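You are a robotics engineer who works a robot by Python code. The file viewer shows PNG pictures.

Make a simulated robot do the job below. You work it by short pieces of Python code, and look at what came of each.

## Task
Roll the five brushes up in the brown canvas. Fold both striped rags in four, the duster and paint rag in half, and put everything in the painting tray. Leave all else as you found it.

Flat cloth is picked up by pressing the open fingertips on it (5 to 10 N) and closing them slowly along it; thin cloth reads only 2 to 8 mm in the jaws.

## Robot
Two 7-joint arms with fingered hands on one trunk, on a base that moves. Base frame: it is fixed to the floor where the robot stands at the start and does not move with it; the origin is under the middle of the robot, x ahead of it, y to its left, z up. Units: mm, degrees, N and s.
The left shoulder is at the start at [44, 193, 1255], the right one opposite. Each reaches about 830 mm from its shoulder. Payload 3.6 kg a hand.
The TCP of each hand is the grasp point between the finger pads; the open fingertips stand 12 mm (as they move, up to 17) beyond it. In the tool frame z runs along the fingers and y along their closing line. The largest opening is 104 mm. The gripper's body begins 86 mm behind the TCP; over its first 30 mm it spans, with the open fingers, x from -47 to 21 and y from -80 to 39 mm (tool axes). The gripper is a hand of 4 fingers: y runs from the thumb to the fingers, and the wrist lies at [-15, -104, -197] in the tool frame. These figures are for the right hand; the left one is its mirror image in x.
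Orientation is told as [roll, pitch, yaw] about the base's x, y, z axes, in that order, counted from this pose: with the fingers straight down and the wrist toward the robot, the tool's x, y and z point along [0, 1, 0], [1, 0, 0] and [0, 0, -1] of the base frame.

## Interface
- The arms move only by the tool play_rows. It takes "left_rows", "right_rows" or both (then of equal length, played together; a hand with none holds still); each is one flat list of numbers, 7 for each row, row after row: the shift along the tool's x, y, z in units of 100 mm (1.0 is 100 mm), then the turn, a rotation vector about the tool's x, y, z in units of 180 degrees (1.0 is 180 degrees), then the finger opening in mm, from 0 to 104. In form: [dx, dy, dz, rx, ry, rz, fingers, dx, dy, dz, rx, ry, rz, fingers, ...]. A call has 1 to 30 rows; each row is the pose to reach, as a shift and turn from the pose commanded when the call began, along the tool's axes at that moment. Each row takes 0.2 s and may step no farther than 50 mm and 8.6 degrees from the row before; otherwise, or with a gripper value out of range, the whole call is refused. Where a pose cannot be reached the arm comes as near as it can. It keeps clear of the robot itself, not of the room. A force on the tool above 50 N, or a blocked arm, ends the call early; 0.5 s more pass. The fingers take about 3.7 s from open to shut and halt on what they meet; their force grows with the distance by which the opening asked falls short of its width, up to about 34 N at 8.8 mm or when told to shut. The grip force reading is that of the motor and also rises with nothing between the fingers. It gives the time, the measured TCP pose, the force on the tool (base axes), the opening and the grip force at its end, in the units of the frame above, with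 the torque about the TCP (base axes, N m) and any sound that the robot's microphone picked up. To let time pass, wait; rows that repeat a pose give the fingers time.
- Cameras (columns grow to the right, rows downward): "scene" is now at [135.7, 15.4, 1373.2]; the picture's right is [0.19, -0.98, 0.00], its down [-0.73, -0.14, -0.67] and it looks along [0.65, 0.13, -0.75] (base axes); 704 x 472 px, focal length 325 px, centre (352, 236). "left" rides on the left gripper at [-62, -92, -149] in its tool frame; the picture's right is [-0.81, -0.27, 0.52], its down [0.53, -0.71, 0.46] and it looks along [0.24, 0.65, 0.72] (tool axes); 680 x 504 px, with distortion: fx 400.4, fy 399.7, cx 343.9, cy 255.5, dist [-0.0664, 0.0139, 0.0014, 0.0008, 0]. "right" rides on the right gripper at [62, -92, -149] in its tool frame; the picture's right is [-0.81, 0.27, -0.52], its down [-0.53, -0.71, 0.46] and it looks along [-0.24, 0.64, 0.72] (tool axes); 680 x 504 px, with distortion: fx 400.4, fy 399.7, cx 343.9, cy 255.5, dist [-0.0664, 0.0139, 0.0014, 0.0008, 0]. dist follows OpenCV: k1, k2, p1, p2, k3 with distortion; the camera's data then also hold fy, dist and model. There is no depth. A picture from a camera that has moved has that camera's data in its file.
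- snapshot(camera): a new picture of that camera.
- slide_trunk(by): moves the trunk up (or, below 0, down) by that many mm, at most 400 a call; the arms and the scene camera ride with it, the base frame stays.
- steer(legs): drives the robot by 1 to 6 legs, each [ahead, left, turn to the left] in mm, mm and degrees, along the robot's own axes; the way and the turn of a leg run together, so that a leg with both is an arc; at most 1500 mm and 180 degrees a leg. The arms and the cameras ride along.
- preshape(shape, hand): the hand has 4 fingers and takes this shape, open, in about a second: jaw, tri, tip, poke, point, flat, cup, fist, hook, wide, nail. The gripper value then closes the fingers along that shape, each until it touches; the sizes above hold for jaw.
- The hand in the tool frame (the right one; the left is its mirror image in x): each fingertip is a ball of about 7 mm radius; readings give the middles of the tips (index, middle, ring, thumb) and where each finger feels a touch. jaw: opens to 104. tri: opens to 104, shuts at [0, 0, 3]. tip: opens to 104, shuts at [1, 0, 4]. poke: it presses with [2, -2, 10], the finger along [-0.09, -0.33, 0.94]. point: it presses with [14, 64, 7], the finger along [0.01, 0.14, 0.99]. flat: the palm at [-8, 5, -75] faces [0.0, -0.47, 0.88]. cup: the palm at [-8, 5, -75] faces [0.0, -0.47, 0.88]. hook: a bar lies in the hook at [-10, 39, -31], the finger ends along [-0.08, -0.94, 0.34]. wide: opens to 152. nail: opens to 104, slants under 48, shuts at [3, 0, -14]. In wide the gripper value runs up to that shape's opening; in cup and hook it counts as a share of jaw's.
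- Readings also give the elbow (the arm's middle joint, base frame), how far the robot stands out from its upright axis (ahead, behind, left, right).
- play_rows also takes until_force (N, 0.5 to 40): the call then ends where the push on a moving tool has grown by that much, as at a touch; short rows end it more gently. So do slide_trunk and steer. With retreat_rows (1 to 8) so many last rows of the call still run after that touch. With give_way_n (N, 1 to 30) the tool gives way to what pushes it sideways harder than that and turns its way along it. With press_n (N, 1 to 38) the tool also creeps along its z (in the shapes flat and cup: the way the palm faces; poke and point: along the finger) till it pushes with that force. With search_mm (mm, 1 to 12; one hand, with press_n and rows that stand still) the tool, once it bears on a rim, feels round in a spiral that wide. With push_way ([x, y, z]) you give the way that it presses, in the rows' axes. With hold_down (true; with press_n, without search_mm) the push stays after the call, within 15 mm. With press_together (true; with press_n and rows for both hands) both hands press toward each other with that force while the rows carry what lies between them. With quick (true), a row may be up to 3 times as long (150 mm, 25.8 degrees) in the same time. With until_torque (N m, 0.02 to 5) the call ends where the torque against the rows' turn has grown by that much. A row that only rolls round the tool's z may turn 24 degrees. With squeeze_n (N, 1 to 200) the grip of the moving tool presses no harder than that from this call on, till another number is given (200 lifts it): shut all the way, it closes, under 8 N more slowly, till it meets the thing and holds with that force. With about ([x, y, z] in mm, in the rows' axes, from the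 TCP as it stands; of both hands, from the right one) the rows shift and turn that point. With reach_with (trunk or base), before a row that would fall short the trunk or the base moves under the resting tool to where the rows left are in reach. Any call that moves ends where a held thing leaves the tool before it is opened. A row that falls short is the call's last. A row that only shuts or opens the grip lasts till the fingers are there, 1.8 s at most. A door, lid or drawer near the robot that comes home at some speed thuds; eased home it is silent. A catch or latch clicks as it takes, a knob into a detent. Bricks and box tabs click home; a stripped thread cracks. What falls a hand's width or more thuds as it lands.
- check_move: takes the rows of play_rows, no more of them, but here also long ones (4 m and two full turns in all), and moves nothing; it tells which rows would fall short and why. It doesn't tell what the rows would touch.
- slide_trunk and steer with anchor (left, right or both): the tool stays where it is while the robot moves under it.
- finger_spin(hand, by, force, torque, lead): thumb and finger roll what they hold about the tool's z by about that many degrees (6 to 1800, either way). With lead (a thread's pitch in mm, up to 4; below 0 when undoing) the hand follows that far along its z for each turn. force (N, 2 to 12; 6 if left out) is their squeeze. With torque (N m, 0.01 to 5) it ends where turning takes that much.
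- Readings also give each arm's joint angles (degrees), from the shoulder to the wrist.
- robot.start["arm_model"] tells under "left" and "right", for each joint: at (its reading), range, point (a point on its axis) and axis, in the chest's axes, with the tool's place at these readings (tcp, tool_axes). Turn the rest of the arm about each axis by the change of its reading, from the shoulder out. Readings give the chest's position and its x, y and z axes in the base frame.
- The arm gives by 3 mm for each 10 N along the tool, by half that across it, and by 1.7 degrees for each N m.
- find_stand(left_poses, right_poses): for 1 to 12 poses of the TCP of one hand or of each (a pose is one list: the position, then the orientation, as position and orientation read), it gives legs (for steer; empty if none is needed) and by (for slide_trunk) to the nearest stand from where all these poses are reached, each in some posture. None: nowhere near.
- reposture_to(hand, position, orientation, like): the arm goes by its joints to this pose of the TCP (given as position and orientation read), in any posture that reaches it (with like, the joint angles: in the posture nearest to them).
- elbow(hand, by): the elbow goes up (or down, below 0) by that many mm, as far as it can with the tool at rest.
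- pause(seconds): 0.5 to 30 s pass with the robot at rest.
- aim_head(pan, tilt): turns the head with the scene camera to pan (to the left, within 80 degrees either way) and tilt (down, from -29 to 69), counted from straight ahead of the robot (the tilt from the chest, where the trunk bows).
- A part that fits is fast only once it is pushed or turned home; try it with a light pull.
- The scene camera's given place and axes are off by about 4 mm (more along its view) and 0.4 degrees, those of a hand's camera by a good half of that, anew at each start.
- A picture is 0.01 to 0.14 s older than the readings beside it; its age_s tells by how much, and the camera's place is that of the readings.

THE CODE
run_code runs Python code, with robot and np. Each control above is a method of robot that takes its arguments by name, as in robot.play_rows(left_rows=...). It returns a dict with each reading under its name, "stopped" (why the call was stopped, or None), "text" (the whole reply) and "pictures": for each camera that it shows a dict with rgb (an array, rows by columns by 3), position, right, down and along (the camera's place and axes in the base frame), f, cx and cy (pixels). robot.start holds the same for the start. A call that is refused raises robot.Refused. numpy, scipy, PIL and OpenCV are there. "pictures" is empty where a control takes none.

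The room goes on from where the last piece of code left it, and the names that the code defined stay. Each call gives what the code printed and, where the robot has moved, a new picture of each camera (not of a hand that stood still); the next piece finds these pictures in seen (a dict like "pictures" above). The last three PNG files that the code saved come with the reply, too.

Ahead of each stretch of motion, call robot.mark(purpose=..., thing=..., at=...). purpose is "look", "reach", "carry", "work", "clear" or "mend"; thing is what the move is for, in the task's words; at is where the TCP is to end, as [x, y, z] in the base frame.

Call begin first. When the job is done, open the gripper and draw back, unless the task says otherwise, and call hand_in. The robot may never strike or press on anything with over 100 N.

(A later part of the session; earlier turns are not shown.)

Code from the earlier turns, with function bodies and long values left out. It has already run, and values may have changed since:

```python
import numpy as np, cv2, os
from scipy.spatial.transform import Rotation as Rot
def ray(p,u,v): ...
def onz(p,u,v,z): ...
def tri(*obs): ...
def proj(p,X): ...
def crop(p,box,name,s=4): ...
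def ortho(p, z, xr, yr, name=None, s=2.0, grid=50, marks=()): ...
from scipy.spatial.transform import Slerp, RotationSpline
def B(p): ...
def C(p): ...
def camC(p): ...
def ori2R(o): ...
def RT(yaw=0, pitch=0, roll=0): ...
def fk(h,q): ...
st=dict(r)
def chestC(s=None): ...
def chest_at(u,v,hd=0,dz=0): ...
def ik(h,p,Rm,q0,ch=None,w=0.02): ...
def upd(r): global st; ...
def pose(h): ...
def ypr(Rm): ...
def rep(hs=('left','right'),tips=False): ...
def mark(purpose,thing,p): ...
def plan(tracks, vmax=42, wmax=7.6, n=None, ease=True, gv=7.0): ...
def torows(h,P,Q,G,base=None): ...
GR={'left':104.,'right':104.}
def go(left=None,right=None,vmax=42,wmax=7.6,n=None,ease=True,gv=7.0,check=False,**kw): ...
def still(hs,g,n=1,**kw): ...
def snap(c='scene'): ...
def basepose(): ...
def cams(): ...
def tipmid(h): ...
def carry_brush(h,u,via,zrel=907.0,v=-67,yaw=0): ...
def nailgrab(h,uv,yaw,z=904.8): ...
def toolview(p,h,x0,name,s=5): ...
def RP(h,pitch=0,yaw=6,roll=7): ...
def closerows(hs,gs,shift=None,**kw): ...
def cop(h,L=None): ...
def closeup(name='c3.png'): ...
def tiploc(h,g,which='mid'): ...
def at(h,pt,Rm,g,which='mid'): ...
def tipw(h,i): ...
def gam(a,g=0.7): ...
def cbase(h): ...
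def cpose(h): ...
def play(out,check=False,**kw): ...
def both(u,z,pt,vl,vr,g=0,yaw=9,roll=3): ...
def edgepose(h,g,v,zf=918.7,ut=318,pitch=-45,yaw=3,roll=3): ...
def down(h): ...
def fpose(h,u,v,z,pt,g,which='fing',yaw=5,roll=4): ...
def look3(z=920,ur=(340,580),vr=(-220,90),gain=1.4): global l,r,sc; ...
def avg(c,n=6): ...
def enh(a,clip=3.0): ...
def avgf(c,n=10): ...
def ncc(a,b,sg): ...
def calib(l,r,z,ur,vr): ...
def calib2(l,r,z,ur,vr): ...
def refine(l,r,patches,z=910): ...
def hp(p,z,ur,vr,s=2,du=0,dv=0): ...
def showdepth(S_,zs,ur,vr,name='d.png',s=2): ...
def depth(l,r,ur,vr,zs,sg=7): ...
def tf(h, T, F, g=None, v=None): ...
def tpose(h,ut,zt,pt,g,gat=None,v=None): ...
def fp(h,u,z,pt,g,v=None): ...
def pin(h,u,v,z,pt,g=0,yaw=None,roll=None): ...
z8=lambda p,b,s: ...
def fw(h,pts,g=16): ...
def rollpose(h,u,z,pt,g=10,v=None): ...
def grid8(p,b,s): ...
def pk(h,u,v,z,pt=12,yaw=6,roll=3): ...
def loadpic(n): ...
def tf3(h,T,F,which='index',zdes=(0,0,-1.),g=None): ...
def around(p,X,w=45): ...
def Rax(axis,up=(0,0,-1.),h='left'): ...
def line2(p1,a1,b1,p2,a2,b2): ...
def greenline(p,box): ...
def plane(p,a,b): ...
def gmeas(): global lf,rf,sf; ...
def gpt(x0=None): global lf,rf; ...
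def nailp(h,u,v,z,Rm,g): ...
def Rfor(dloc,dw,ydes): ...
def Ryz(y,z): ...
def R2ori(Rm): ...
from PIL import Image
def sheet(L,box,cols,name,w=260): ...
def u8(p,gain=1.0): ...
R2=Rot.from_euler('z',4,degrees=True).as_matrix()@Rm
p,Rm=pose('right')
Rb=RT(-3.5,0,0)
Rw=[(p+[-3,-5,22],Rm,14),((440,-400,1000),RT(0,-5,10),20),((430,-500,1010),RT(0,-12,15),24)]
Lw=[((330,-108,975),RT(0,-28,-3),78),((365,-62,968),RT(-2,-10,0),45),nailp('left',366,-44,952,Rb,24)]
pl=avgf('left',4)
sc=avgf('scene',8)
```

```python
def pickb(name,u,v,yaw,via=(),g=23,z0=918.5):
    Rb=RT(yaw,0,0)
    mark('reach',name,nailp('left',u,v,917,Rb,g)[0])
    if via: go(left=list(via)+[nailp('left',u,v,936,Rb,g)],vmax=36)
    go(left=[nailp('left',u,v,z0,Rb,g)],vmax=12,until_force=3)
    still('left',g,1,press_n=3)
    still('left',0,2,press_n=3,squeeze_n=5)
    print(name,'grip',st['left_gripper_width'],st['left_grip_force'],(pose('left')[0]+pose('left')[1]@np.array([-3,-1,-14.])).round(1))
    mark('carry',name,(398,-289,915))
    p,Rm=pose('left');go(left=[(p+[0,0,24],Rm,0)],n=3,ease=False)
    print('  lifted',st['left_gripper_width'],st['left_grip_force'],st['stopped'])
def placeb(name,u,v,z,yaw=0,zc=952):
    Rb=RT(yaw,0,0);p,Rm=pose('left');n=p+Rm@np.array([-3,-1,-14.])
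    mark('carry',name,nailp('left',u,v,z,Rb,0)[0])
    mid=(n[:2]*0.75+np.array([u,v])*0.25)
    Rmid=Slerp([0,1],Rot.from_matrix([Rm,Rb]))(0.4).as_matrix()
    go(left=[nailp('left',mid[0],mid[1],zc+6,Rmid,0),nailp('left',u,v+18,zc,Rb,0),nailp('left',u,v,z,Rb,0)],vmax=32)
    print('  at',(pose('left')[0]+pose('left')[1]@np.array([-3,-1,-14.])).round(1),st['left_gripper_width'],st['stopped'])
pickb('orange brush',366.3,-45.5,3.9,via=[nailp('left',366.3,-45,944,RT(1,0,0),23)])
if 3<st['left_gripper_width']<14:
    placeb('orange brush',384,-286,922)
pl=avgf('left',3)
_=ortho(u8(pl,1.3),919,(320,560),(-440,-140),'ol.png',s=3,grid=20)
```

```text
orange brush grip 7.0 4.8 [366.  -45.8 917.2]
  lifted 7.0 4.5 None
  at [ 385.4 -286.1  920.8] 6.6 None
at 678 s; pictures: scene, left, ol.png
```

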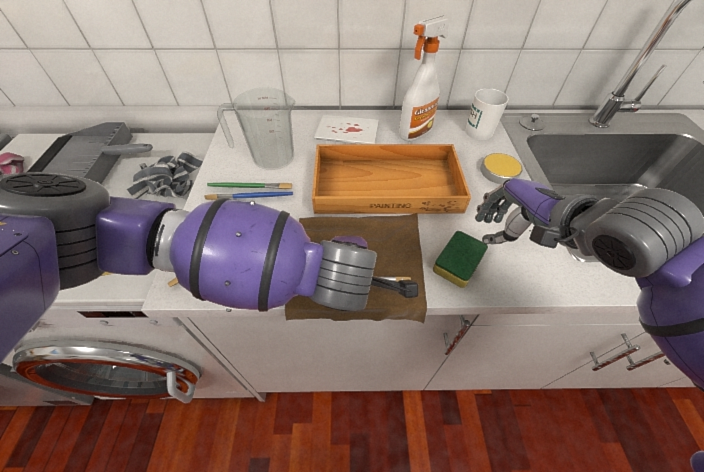

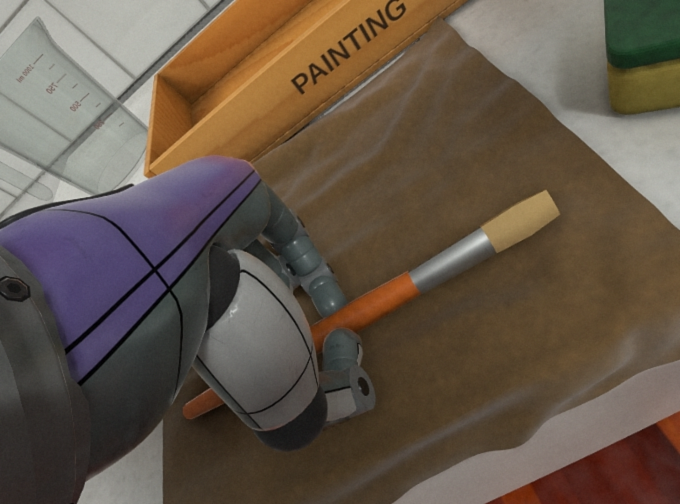

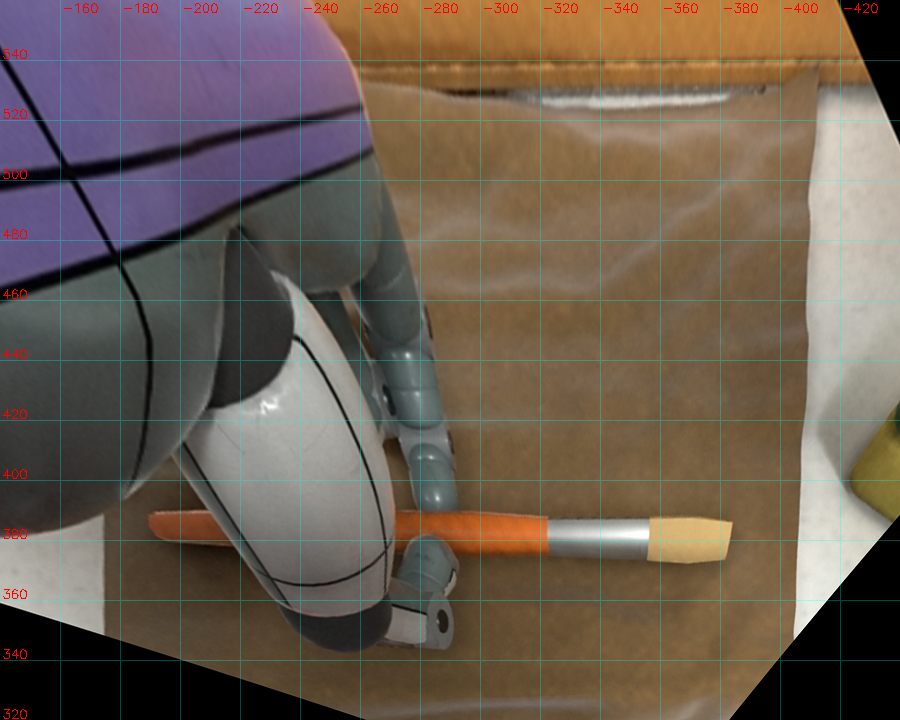

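```python
def releaseb(name,g=20):
    p,Rm=pose('left');mark('clear',name,p+[0,0,30])
    still('left',g,1)
releaseb('orange brush')
p,Rm=pose('left')
pickb('yellow brush',432.5,-25.5,40,via=[(p+[0,3,28],Rm,21),nailp('left',415,-130,965,RT(22,0,0),23),nailp('left',431,-32,950,RT(39,0,0),23)])
if 3<st['left_gripper_width']<14:
    placeb('yellow brush',399,-286,932)
pl=avgf('left',3)
_=ortho(u8(pl,1.3),919,(320,560),(-440,-140),'ol.png',s=3,grid=20)
```

```text
yellow brush grip 7.7 5.1 [433.3 -25.6 917. ]
  lifted 7.3 4.4 None
  at [ 399.6 -286.5  930.5] 7.3 None
at 689 s; pictures: scene, left, ol.png
```

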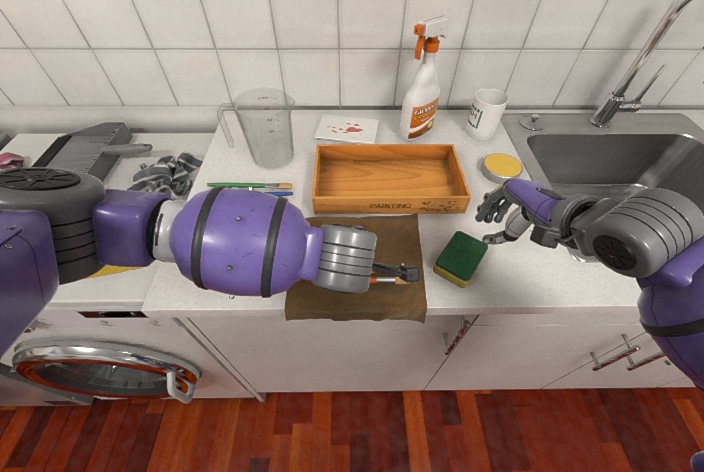

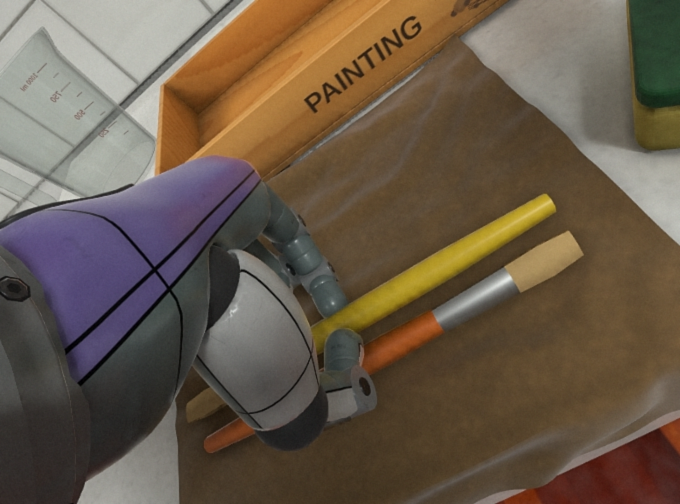

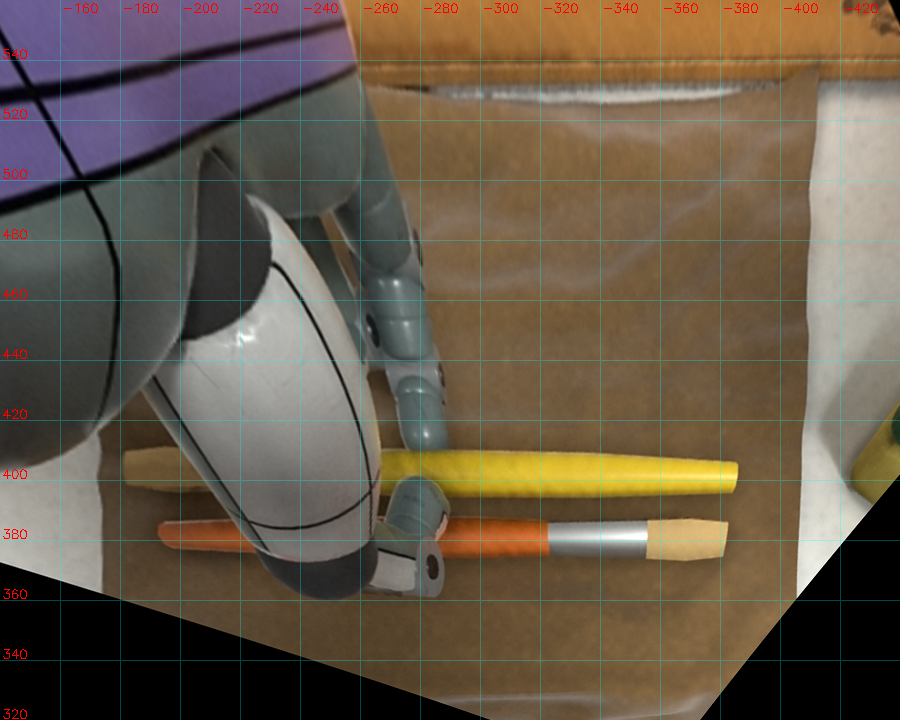

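```python
releaseb('yellow brush')
p,Rm=pose('left')
pa=snap('left')
pickb('black brush',521,-44,0.8,via=[(p+[0,3,24],Rm,21),nailp('left',470,-130,972,RT(0,0,0),23),nailp('left',519,-50,950,RT(0.8,0,0),23)])
if 3<st['left_gripper_width']<14:
    p,Rm=pose('left')
    mark('carry','black brush',(414,-283,918))
    go(left=[nailp('left',478,-85,958,RT(0,0,0),0),nailp('left',425,-200,958,RT(0,0,0),0),nailp('left',413,-275,950,RT(0,0,0),0),nailp('left',413,-286,933,RT(0,0,0),0)],vmax=32)
    rep(['left'])
pl=avgf('left',3)
a=ortho(u8(pa,1.3),919,(340,460),(-440,-140),'ol.png',s=3,grid=20)
b=ortho(u8(pl,1.3),919,(340,460),(-440,-140),'ol.png',s=3,grid=20)
Image.fromarray(np.vstack([a,b])).save('ol.png')
```

```text
black brush grip 7.0 4.4 [521.  -43.8 917.1]
  lifted 6.6 4.9 None
t 700.0 stopped: None
  left [ 414.9 -283.4  918.9] ypr [0.2 0.1 0.1] w 6.6 gf 4.4 F [ 0.  -0.6  0.4] q [74, 23, -100, 108, 25, -82, 96] elb [ 283.   12. 1183.]
  extra {"left joints allow a turn about the tool's z of": [70.0, -100.0]}
at 700 s; pictures: scene, left, ol.png
```

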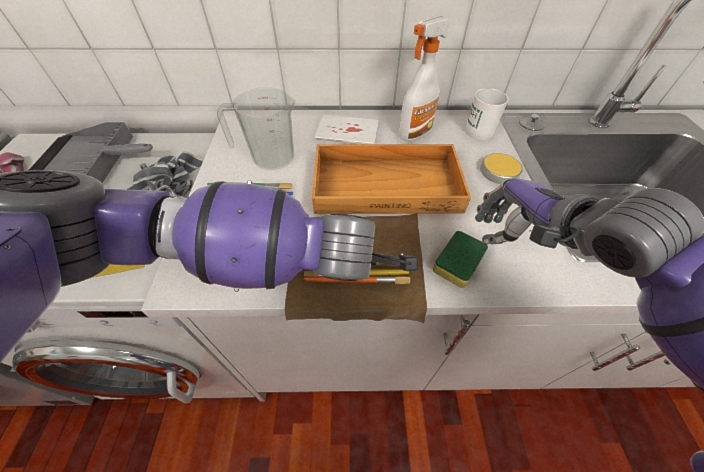

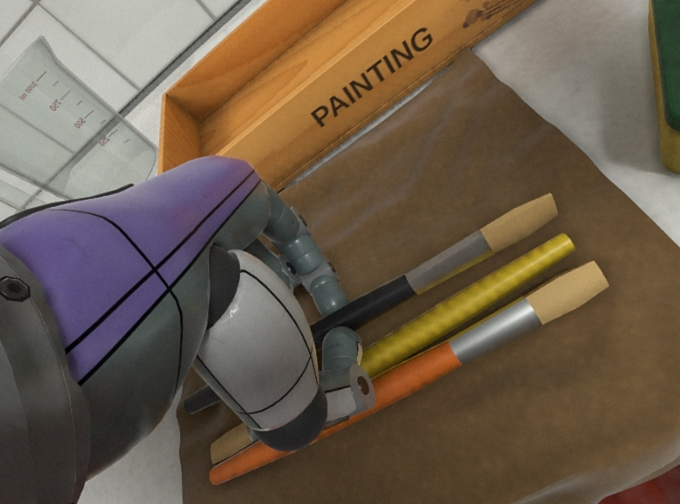

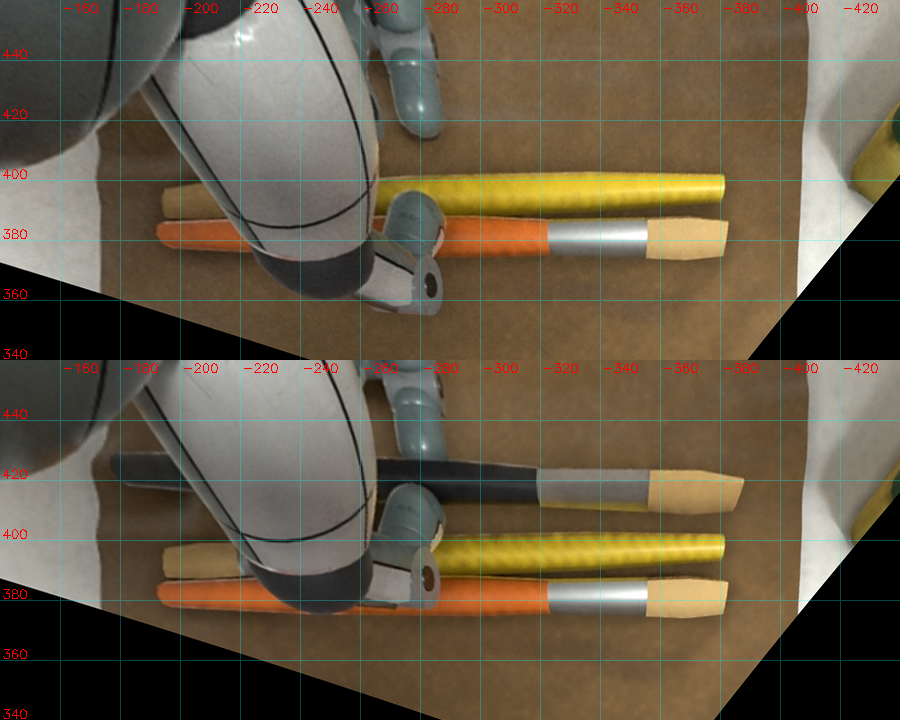

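```python
go(left=[nailp('left',413,-286.5,931,RT(3,0,0),0)],n=2,ease=False)
releaseb('black brush')
p,Rm=pose('left')
pa=snap('left')
pickb('blue brush',591.5,-50,3.6,via=[(p+[0,3,26],Rm,21),nailp('left',490,-125,978,RT(3,0,0),22),nailp('left',588,-53,952,RT(3.6,0,0),22)],g=22)
if 3<st['left_gripper_width']<14:
    mark('carry','blue brush',(393,-283,920))
    go(left=[nailp('left',520,-75,962,RT(2,0,0),0),nailp('left',420,-190,965,RT(0,0,0),0),nailp('left',393,-275,955,RT(0,0,0),0),nailp('left',392,-286,936,RT(0,0,0),0)],vmax=32)
    rep(['left'])
pl=avgf('left',3)
a=ortho(u8(pa,1.3),919,(340,460),(-440,-140),'ol.png',s=3,grid=20)
b=ortho(u8(pl,1.3),936,(340,460),(-440,-140),'ol.png',s=3,grid=20)
Image.fromarray(np.vstack([a,b])).save('ol.png')
```

```text
STOPPED stopped in row 3 (left hand): the force on the tool changed by as much as was asked; the commanded pose now lies on the row's line, as far along as the tool got
blue brush grip 5.9 5.0 [591.1 -49.2 923.6]
  lifted 5.6 4.6 None
t 713.0 stopped: None
  left [ 393.8 -283.8  921.7] ypr [ 0.3 -0.2 -0.1] w 5.6 gf 4.6 F [-0.  -0.7  0.4] q [71, 24, -98, 112, 22, -86, 97] elb [ 276.   16. 1170.]
  extra {"left joints allow a turn about the tool's z of": [70.0, -90.0]}
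at 713 s; pictures: scene, left, ol.png
```

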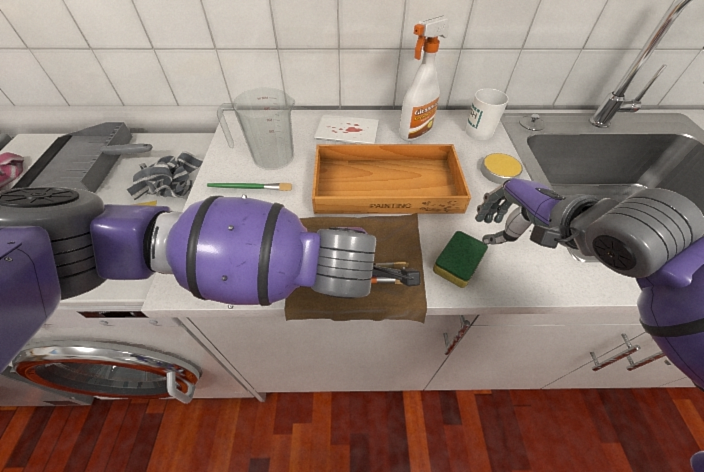

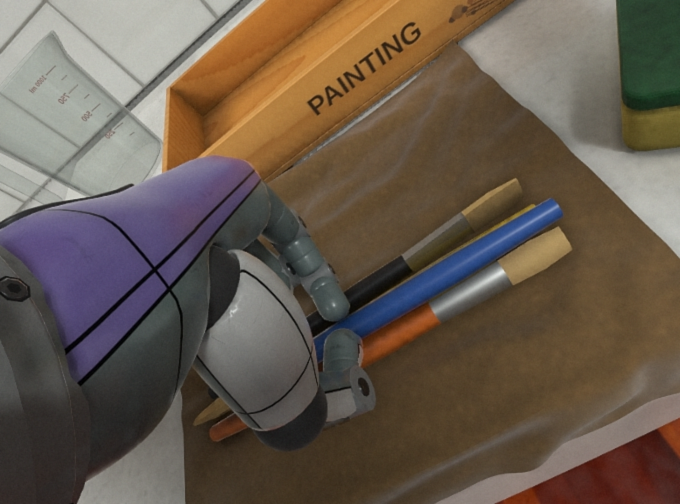

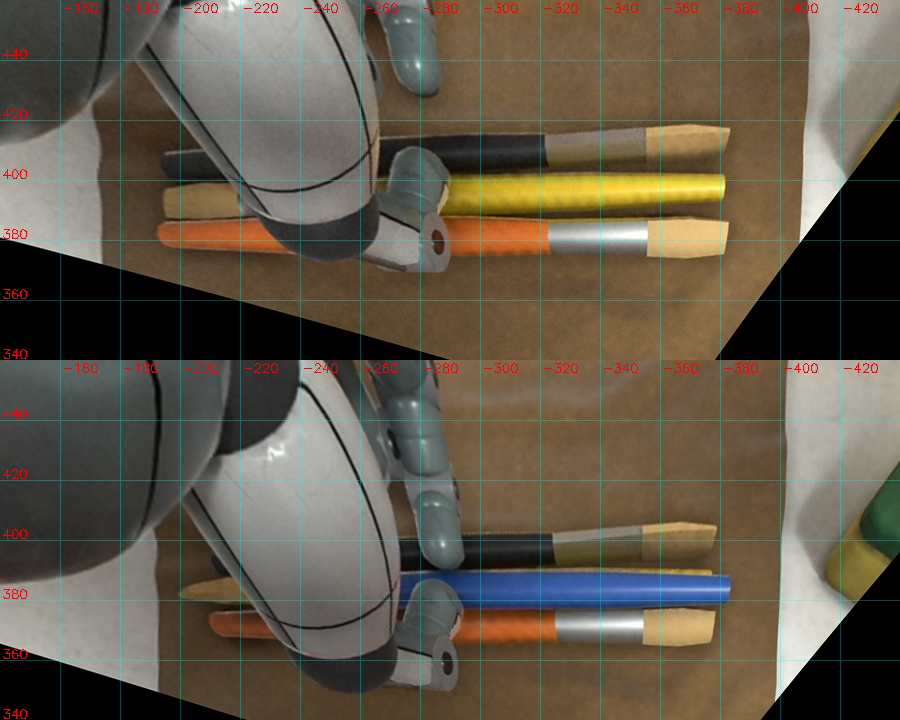

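```python
releaseb('blue brush',18)
p,Rm=pose('left')
pa=snap('left')
mark('reach','green brush',(624,-42,930))
go(left=[(p+[0,3,24],Rm,20),nailp('left',510,-115,982,RT(0,0,0),23),nailp('left',620,-48,956,RT(-1.8,0,0),23),nailp('left',624,-45,944,RT(-1.8,0,0),23)],vmax=36);rep(['left'])
pl=avgf('left',3);sc=avgf('scene',6)
a=ortho(u8(pa,1.3),925,(340,460),(-440,-140),'ol.png',s=3,grid=20)
b=ortho(u8(pl,1.3),917,(570,690),(-200,100),'ol.png',s=3,grid=20)
c=ortho(u8(sc,1.2),922,(340,460),(-440,-140),'ol.png',s=3,grid=20)
Image.fromarray(np.vstack([a,b,c])).save('ol.png')
```

```text
t 717.1 stopped: None
  left [626.  -41.8 930.1] ypr [-1.8  0.2 -0.1] w 23.1 gf 0.0 F [ 0.1 -1.   0.3] q [80, 36, -93, 62, 59, -40, 40] elb [ 269.   76. 1224.]
  extra {"left joints allow a turn about the tool's z of": [10.0, -70.0]}
at 717 s; pictures: scene, left, ol.png
```

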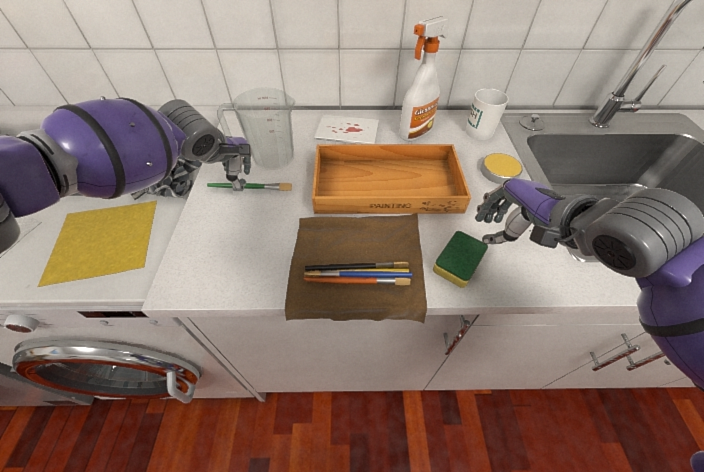

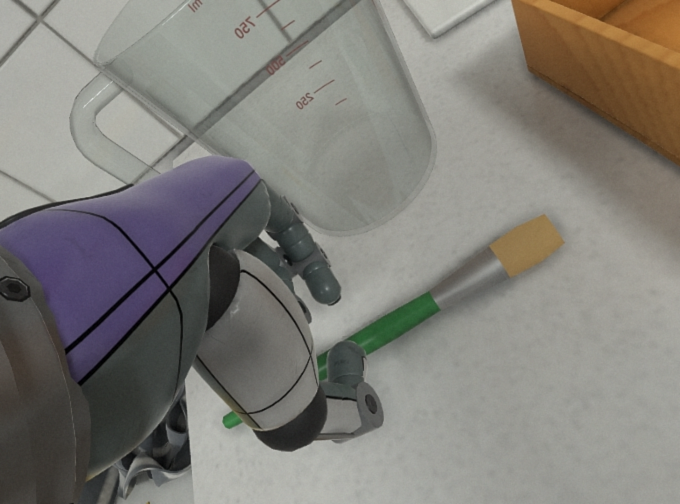

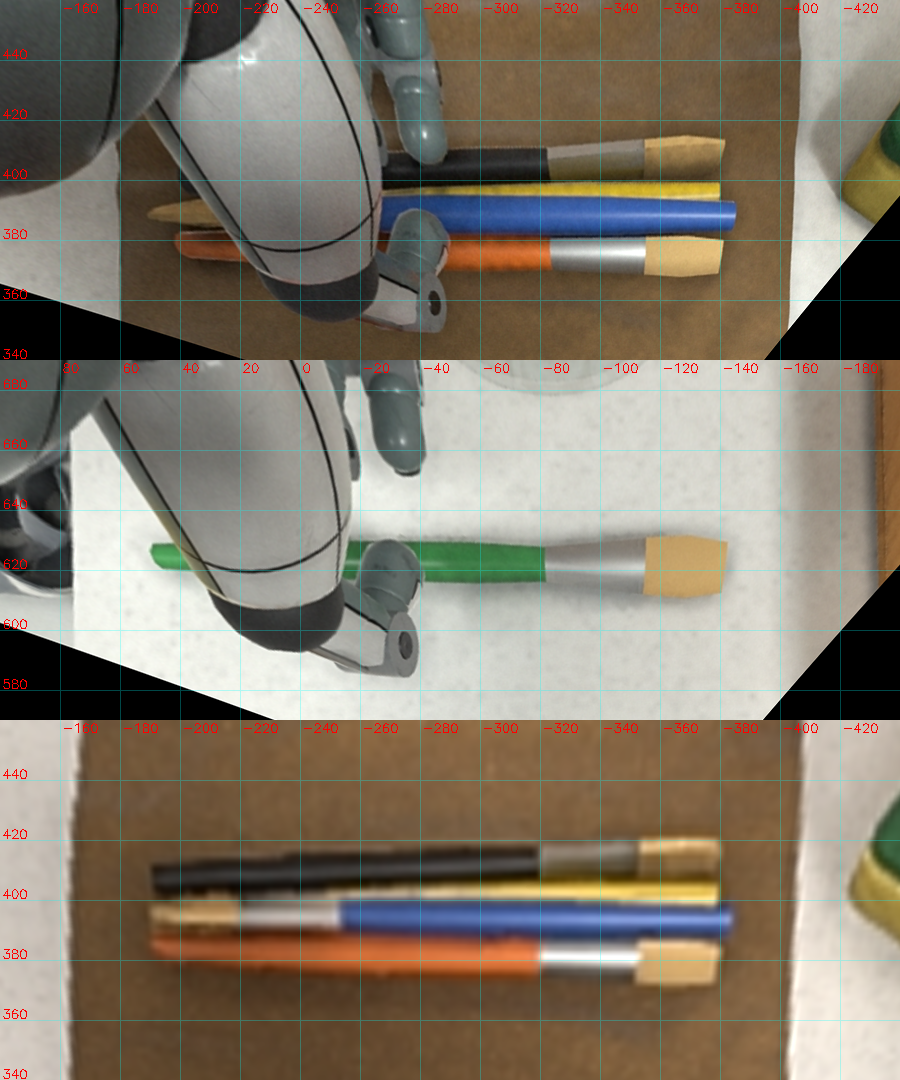

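```python
pickb('green brush',623,-46,-1.2)
if 3<st['left_gripper_width']<14:
    mark('carry','green brush',(406,-283,929))
    go(left=[nailp('left',545,-70,965,RT(0,0,0),0),nailp('left',435,-185,970,RT(1,0,0),0),nailp('left',406,-275,962,RT(2,0,0),0),nailp('left',405,-286,944,RT(2,0,0),0)],vmax=32)
    rep(['left'])
pl=avgf('left',3)
a=ortho(u8(pl,1.3),944,(340,460),(-440,-140),'ol.png',s=3,grid=20)
b=ortho(u8(pl,1.3),925,(340,460),(-440,-140),'ol.png',s=3,grid=20)
Image.fromarray(np.vstack([a,b])).save('ol.png')
```

```text
green brush grip 7.3 4.7 [623.5 -46.5 917.2]
  lifted 6.6 4.5 None
t 725.2 stopped: None
  left [ 405.5 -283.3  930.1] ypr [1.6 0.4 0.1] w 6.6 gf 5.1 F [-0.  -0.7  0.3] q [70, 24, -95, 111, 24, -86, 94] elb [ 275.   14. 1170.]
  extra {"left joints allow a turn about the tool's z of": [70.0, -90.0]}
at 725 s; pictures: scene, left, ol.png
```

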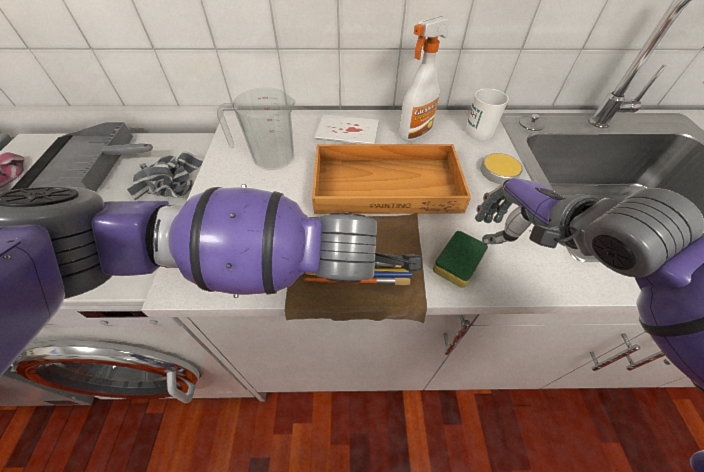

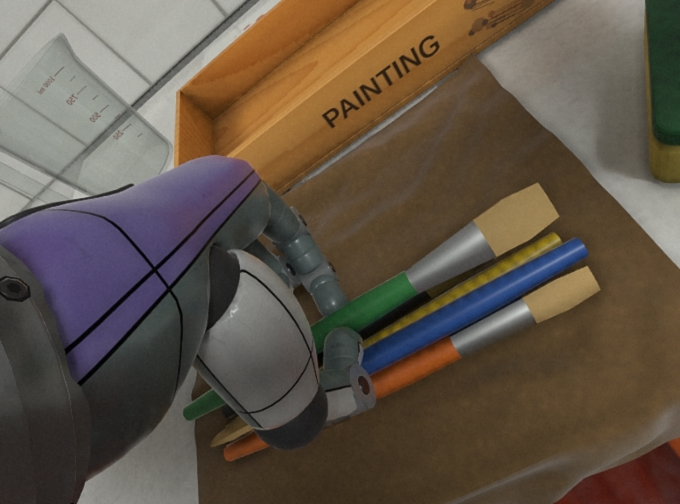

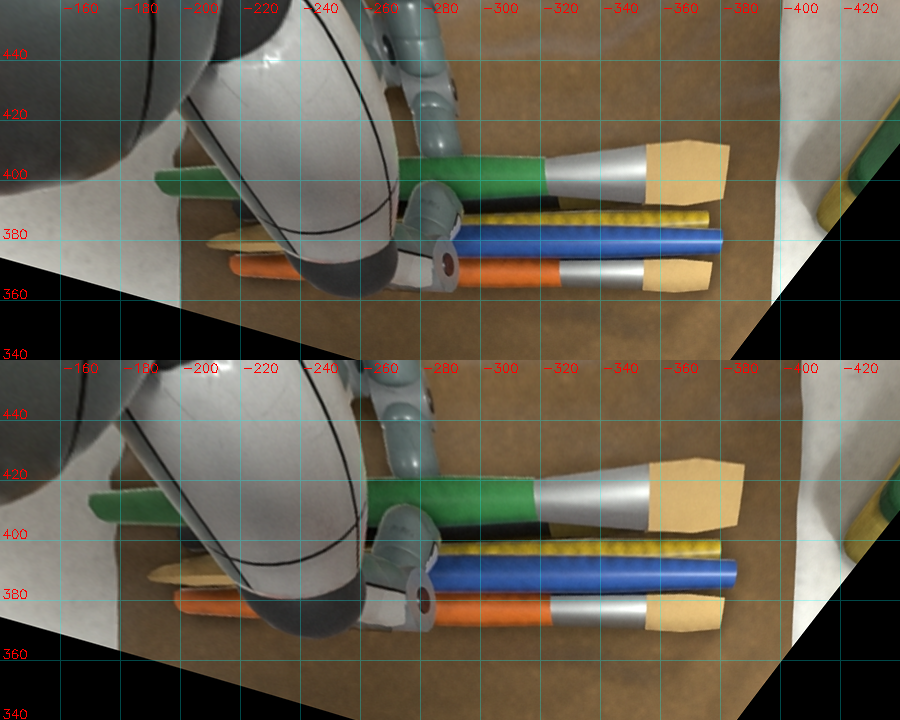

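```python
go(left=[nailp('left',406.5,-286,943,RT(2,0,0),0)],n=2,ease=False)
releaseb('green brush',18)
p,Rm=pose('left')
VL,VR=-194,-376
mark('reach','brown canvas',edgepose('left',42,VL,922,317)[0])
go(left=[(p+[0,2,26],Rm,22),((385,-225,1000),RT(0,-14,-3),50)],vmax=30,gv=12)
upd(robot.preshape(shape='jaw',hand='left'));GR['left']=st['left_gripper_width']
Lw=[((335,-200,965),RP('left',-36,3,3),62),edgepose('left',44,VL,926,292)]
Rw=[((345,-410,975),RP('right',-34,3,6),38),edgepose('right',44,VR,926,292)]
go(left=Lw,right=Rw,vmax=30,gv=8,check=True)
go(left=Lw,right=Rw,vmax=30,gv=8);rep(tips=True)
pl=avgf('left',3);pr=avgf('right',3);sc=avgf('scene',4)
```

```text
10 rows; every row is in reach
left fingertips at the last pose, as now bent (base frame): [[399.0, -86.0, 947.0], [394.0, -69.0, 944.0], [386.0, -55.0, 943.0], [316.0, -100.0, 865.0]]
right fingertips at the last pose, as now bent (base frame): [[423.0, -252.0, 919.0], [430.0, -268.0, 919.0], [434.0, -285.0, 923.0], [399.0, -268.0, 892.0]]
t 733.2 stopped: None
  left [ 311.1 -193.9  908.9] ypr [ -4.4 -44.9   0.1] w 44.1 gf 0.0 F [ 1.4 -0.5  0.6] q [45, 39, -117, 119, -59, -97, 111] elb [ 158.   93. 1096.]
    tips [[-5.6, 28.1, 4.3], [10.7, 28.4, 4.0], [27.1, 30.1, -0.3], [-0.4, -30.9, 2.8]] -> [[333.5, -201.2, 925.7], [334.8, -184.9, 926.1], [334.2, -168.5, 930.4], [291.2, -192.7, 885.1]] {}
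  right [ 310.5 -375.8  908.4] ypr [  4.5 -44.9   0. ] w 43.8 gf 0.1 F [ 0.3 -0.3 -0.1] q [-23, 26, -33, 120, -87, -36, 94] elb [-114. -589. 1049.]
    tips [[5.7, 29.3, 3.8], [-11.0, 28.7, 4.1], [-27.9, 28.9, 0.2], [-0.3, -29.8, 2.5]] -> [[333.5, -368.3, 926.4], [334.6, -384.9, 925.8], [333.3, -402.0, 928.7], [291.3, -377.6, 885.6]] {}
  extra {"left joints allow a turn about the tool's z of": [280.0, -110.0], "right joints allow a turn about the tool's z of": [0.0, -280.0]}
at 733 s; pictures: scene, right, left
```

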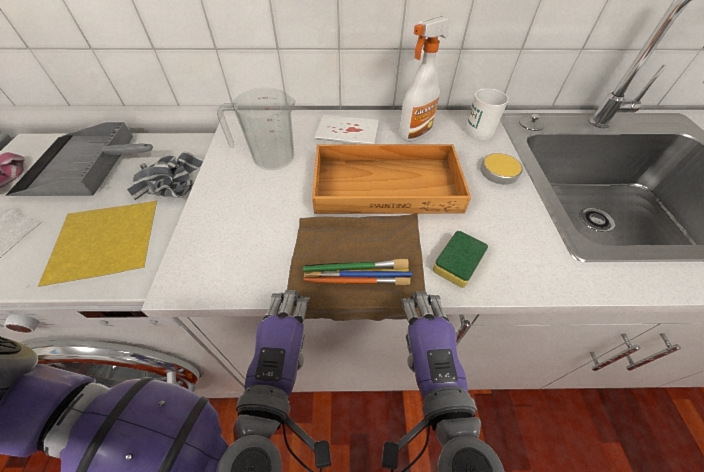

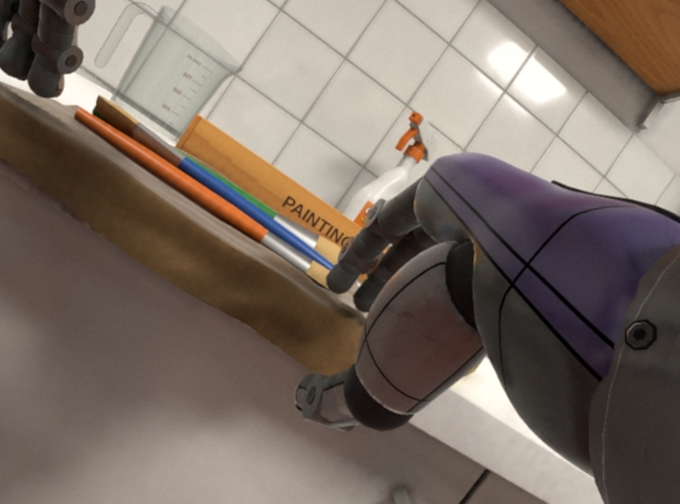

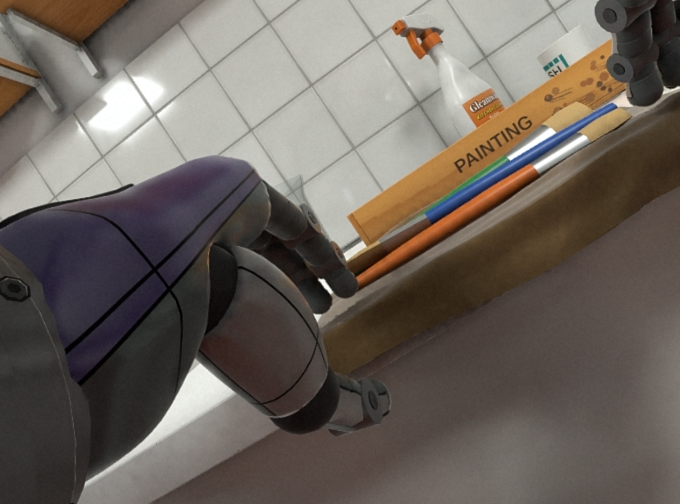

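```python
Image.fromarray(np.hstack([grid8(pl,(280,180,680,440),2),grid8(pr,(40,180,440,440),2)])).save('a.png')
Image.fromarray(grid8(sc,(280,250,440,335),8)).save('b.png')
print(pl['position'],pr['position'],sc['position'])
```

```text
[ 134.83146663 -242.57643251  948.8       ] [ 135.51518079 -327.92455806  948.8       ] [  88.11696287 -276.79346245 1424.        ]
at 733 s; pictures: a.png, b.png
```

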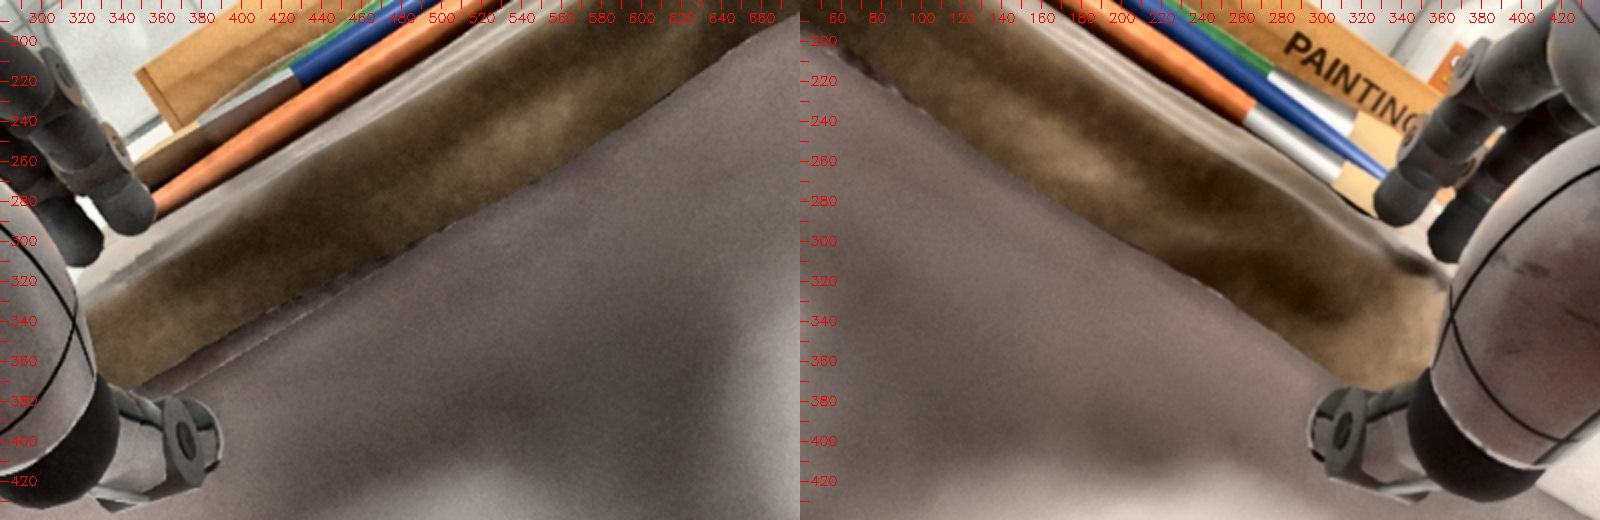

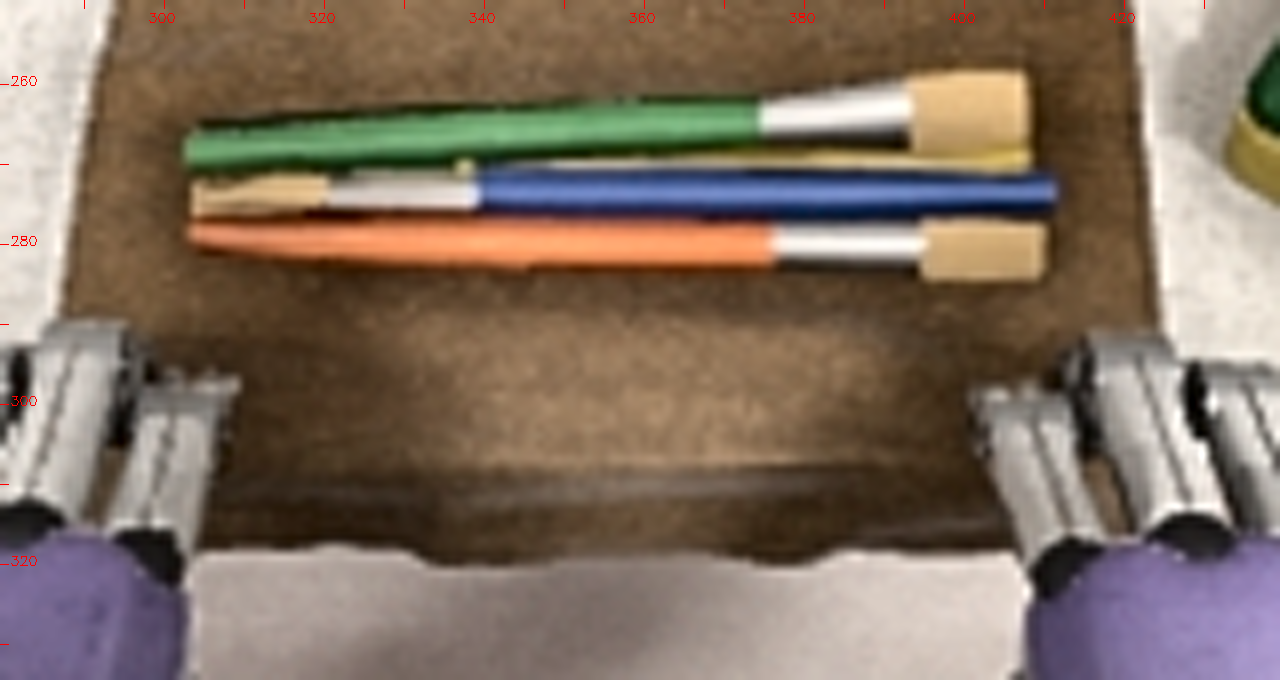

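```python
def edgefrom(p,px,row):
    n,d=plane(sc,(300,row),(410,row));o,r_=ray(p,*px);t=(d-n@o)/(n@r_);return (o+t*r_).round(1)
for px in [(348,372),(400,342),(460,312),(540,272),(600,232)]: print('L',edgefrom(pl,px,318.7))
for px in [(310,372),(260,332),(200,300),(140,260)]: print('R',edgefrom(pr,px,318.7))
# slab's lower edge for reference
o,r_=ray(pl,400,356);print(o+r_*(327-o[0])/r_[0]);print(onz(sc,250,316,880),onz(sc,250,309,910))
```

```text
L [ 323.9 -177.9  887.7]
L [ 324.1 -208.5  887.1]
L [ 325.5 -240.7  884. ]
L [ 327.3 -282.4  879.7]
L [ 326.7 -314.7  881.1]
R [ 327.7 -379.6  878.8]
R [ 325.4 -347.   884. ]
R [ 326.4 -314.6  881.8]
R [ 325.7 -281.5  883.4]
[ 327.         -203.93864344  879.96956443]
[332.39947349 -95.39504404 880.        ] [ 331.6352766  -102.95552146  910.        ]
at 733 s; pictures: none, as the robot has not moved
```

```python
mark('reach','brown canvas',edgepose('left',44,VL,917.3,309)[0])
def E(g,zf,ut,dr=0): return dict(left=edgepose('left',g,VL,zf,ut),right=edgepose('right',g,VR,zf,ut+dr))
def go2(seq,**kw): return go(left=[s['left'] for s in seq],right=[s['right'] for s in seq],**kw)
go2([E(44,920,294),E(44,917.3,294)],n=3,ease=False);rep(tips=True)
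go2([E(44,917.3,309,2)],vmax=5,ease=False);rep(tips=True)
pl=avgf('left',3);pr=avgf('right',3);sc=avgf('scene',6)
Image.fromarray(np.hstack([grid8(pl,(280,180,680,440),2),grid8(pr,(40,180,440,440),2)])).save('a.png')
Image.fromarray(grid8(sc,(280,200,440,335),7)).save('b.png')
```

```text
t 734.0 stopped: None
  left [ 312.8 -194.3  899.6] ypr [ -4.3 -44.9   0. ] w 44.1 gf 0.1 F [ 1.  -0.3  0.8] q [44, 39, -117, 117, -59, -96, 112] elb [ 157.   91. 1093.]
    tips [[-5.6, 28.1, 4.3], [10.7, 28.4, 4.0], [27.1, 30.1, -0.3], [-0.4, -30.9, 2.8]] -> [[335.3, -201.6, 916.4], [336.5, -185.4, 916.8], [335.9, -168.9, 921.1], [292.9, -193.2, 875.8]] {}
  right [ 313.  -376.2  899.9] ypr [  4. -45.   0.] w 43.8 gf 0.0 F [ 0.1 -0.1  1. ] q [-22, 25, -34, 118, -89, -36, 96] elb [-110. -586. 1046.]
    tips [[5.7, 29.3, 3.8], [-11.0, 28.7, 4.1], [-27.9, 28.9, 0.2], [-0.3, -29.8, 2.5]] -> [[335.9, -368.8, 917.9], [336.9, -385.5, 917.3], [335.4, -402.6, 920.2], [293.7, -377.8, 877.1]] {}
  extra {"left joints allow a turn about the tool's z of": [280.0, -120.0], "right joints allow a turn about the tool's z of": [0.0, -280.0]}
t 735.3 stopped: None
  left [ 328.2 -193.5  899.5] ypr [ -4.4 -44.8   0.1] w 44.1 gf 0.0 F [ 1.1 -0.5  0.9] q [46, 39, -115, 116, -58, -94, 112] elb [ 161.   91. 1097.]
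    tips [[-5.6, 28.1, 4.3], [10.7, 28.4, 4.0], [27.1, 30.1, -0.3], [-0.4, -30.9, 2.8]] -> [[350.7, -200.9, 916.2], [351.9, -184.6, 916.7], [351.3, -168.1, 921.0], [308.3, -192.4, 875.7]] {}
  right [ 329.8 -376.   899.7] ypr [  4.  -44.9  -0. ] w 44.8 gf 0.1 F [-0.3 -0.2  0.4] q [-19, 24, -33, 117, -86, -35, 94] elb [-100. -581. 1039.]
    tips [[5.7, 29.3, 3.8], [-11.2, 29.2, 2.5], [-27.9, 28.9, 0.2], [-0.3, -29.8, 2.5]] -> [[352.8, -368.6, 917.7], [353.0, -385.6, 918.5], [352.3, -402.4, 920.0], [310.5, -377.6, 876.9]] {}
  extra {"left joints allow a turn about the tool's z of": [280.0, -130.0], "right joints allow a turn about the tool's z of": [0.0, -280.0]}
at 735 s; pictures: scene, right, left, a.png, b.png
```

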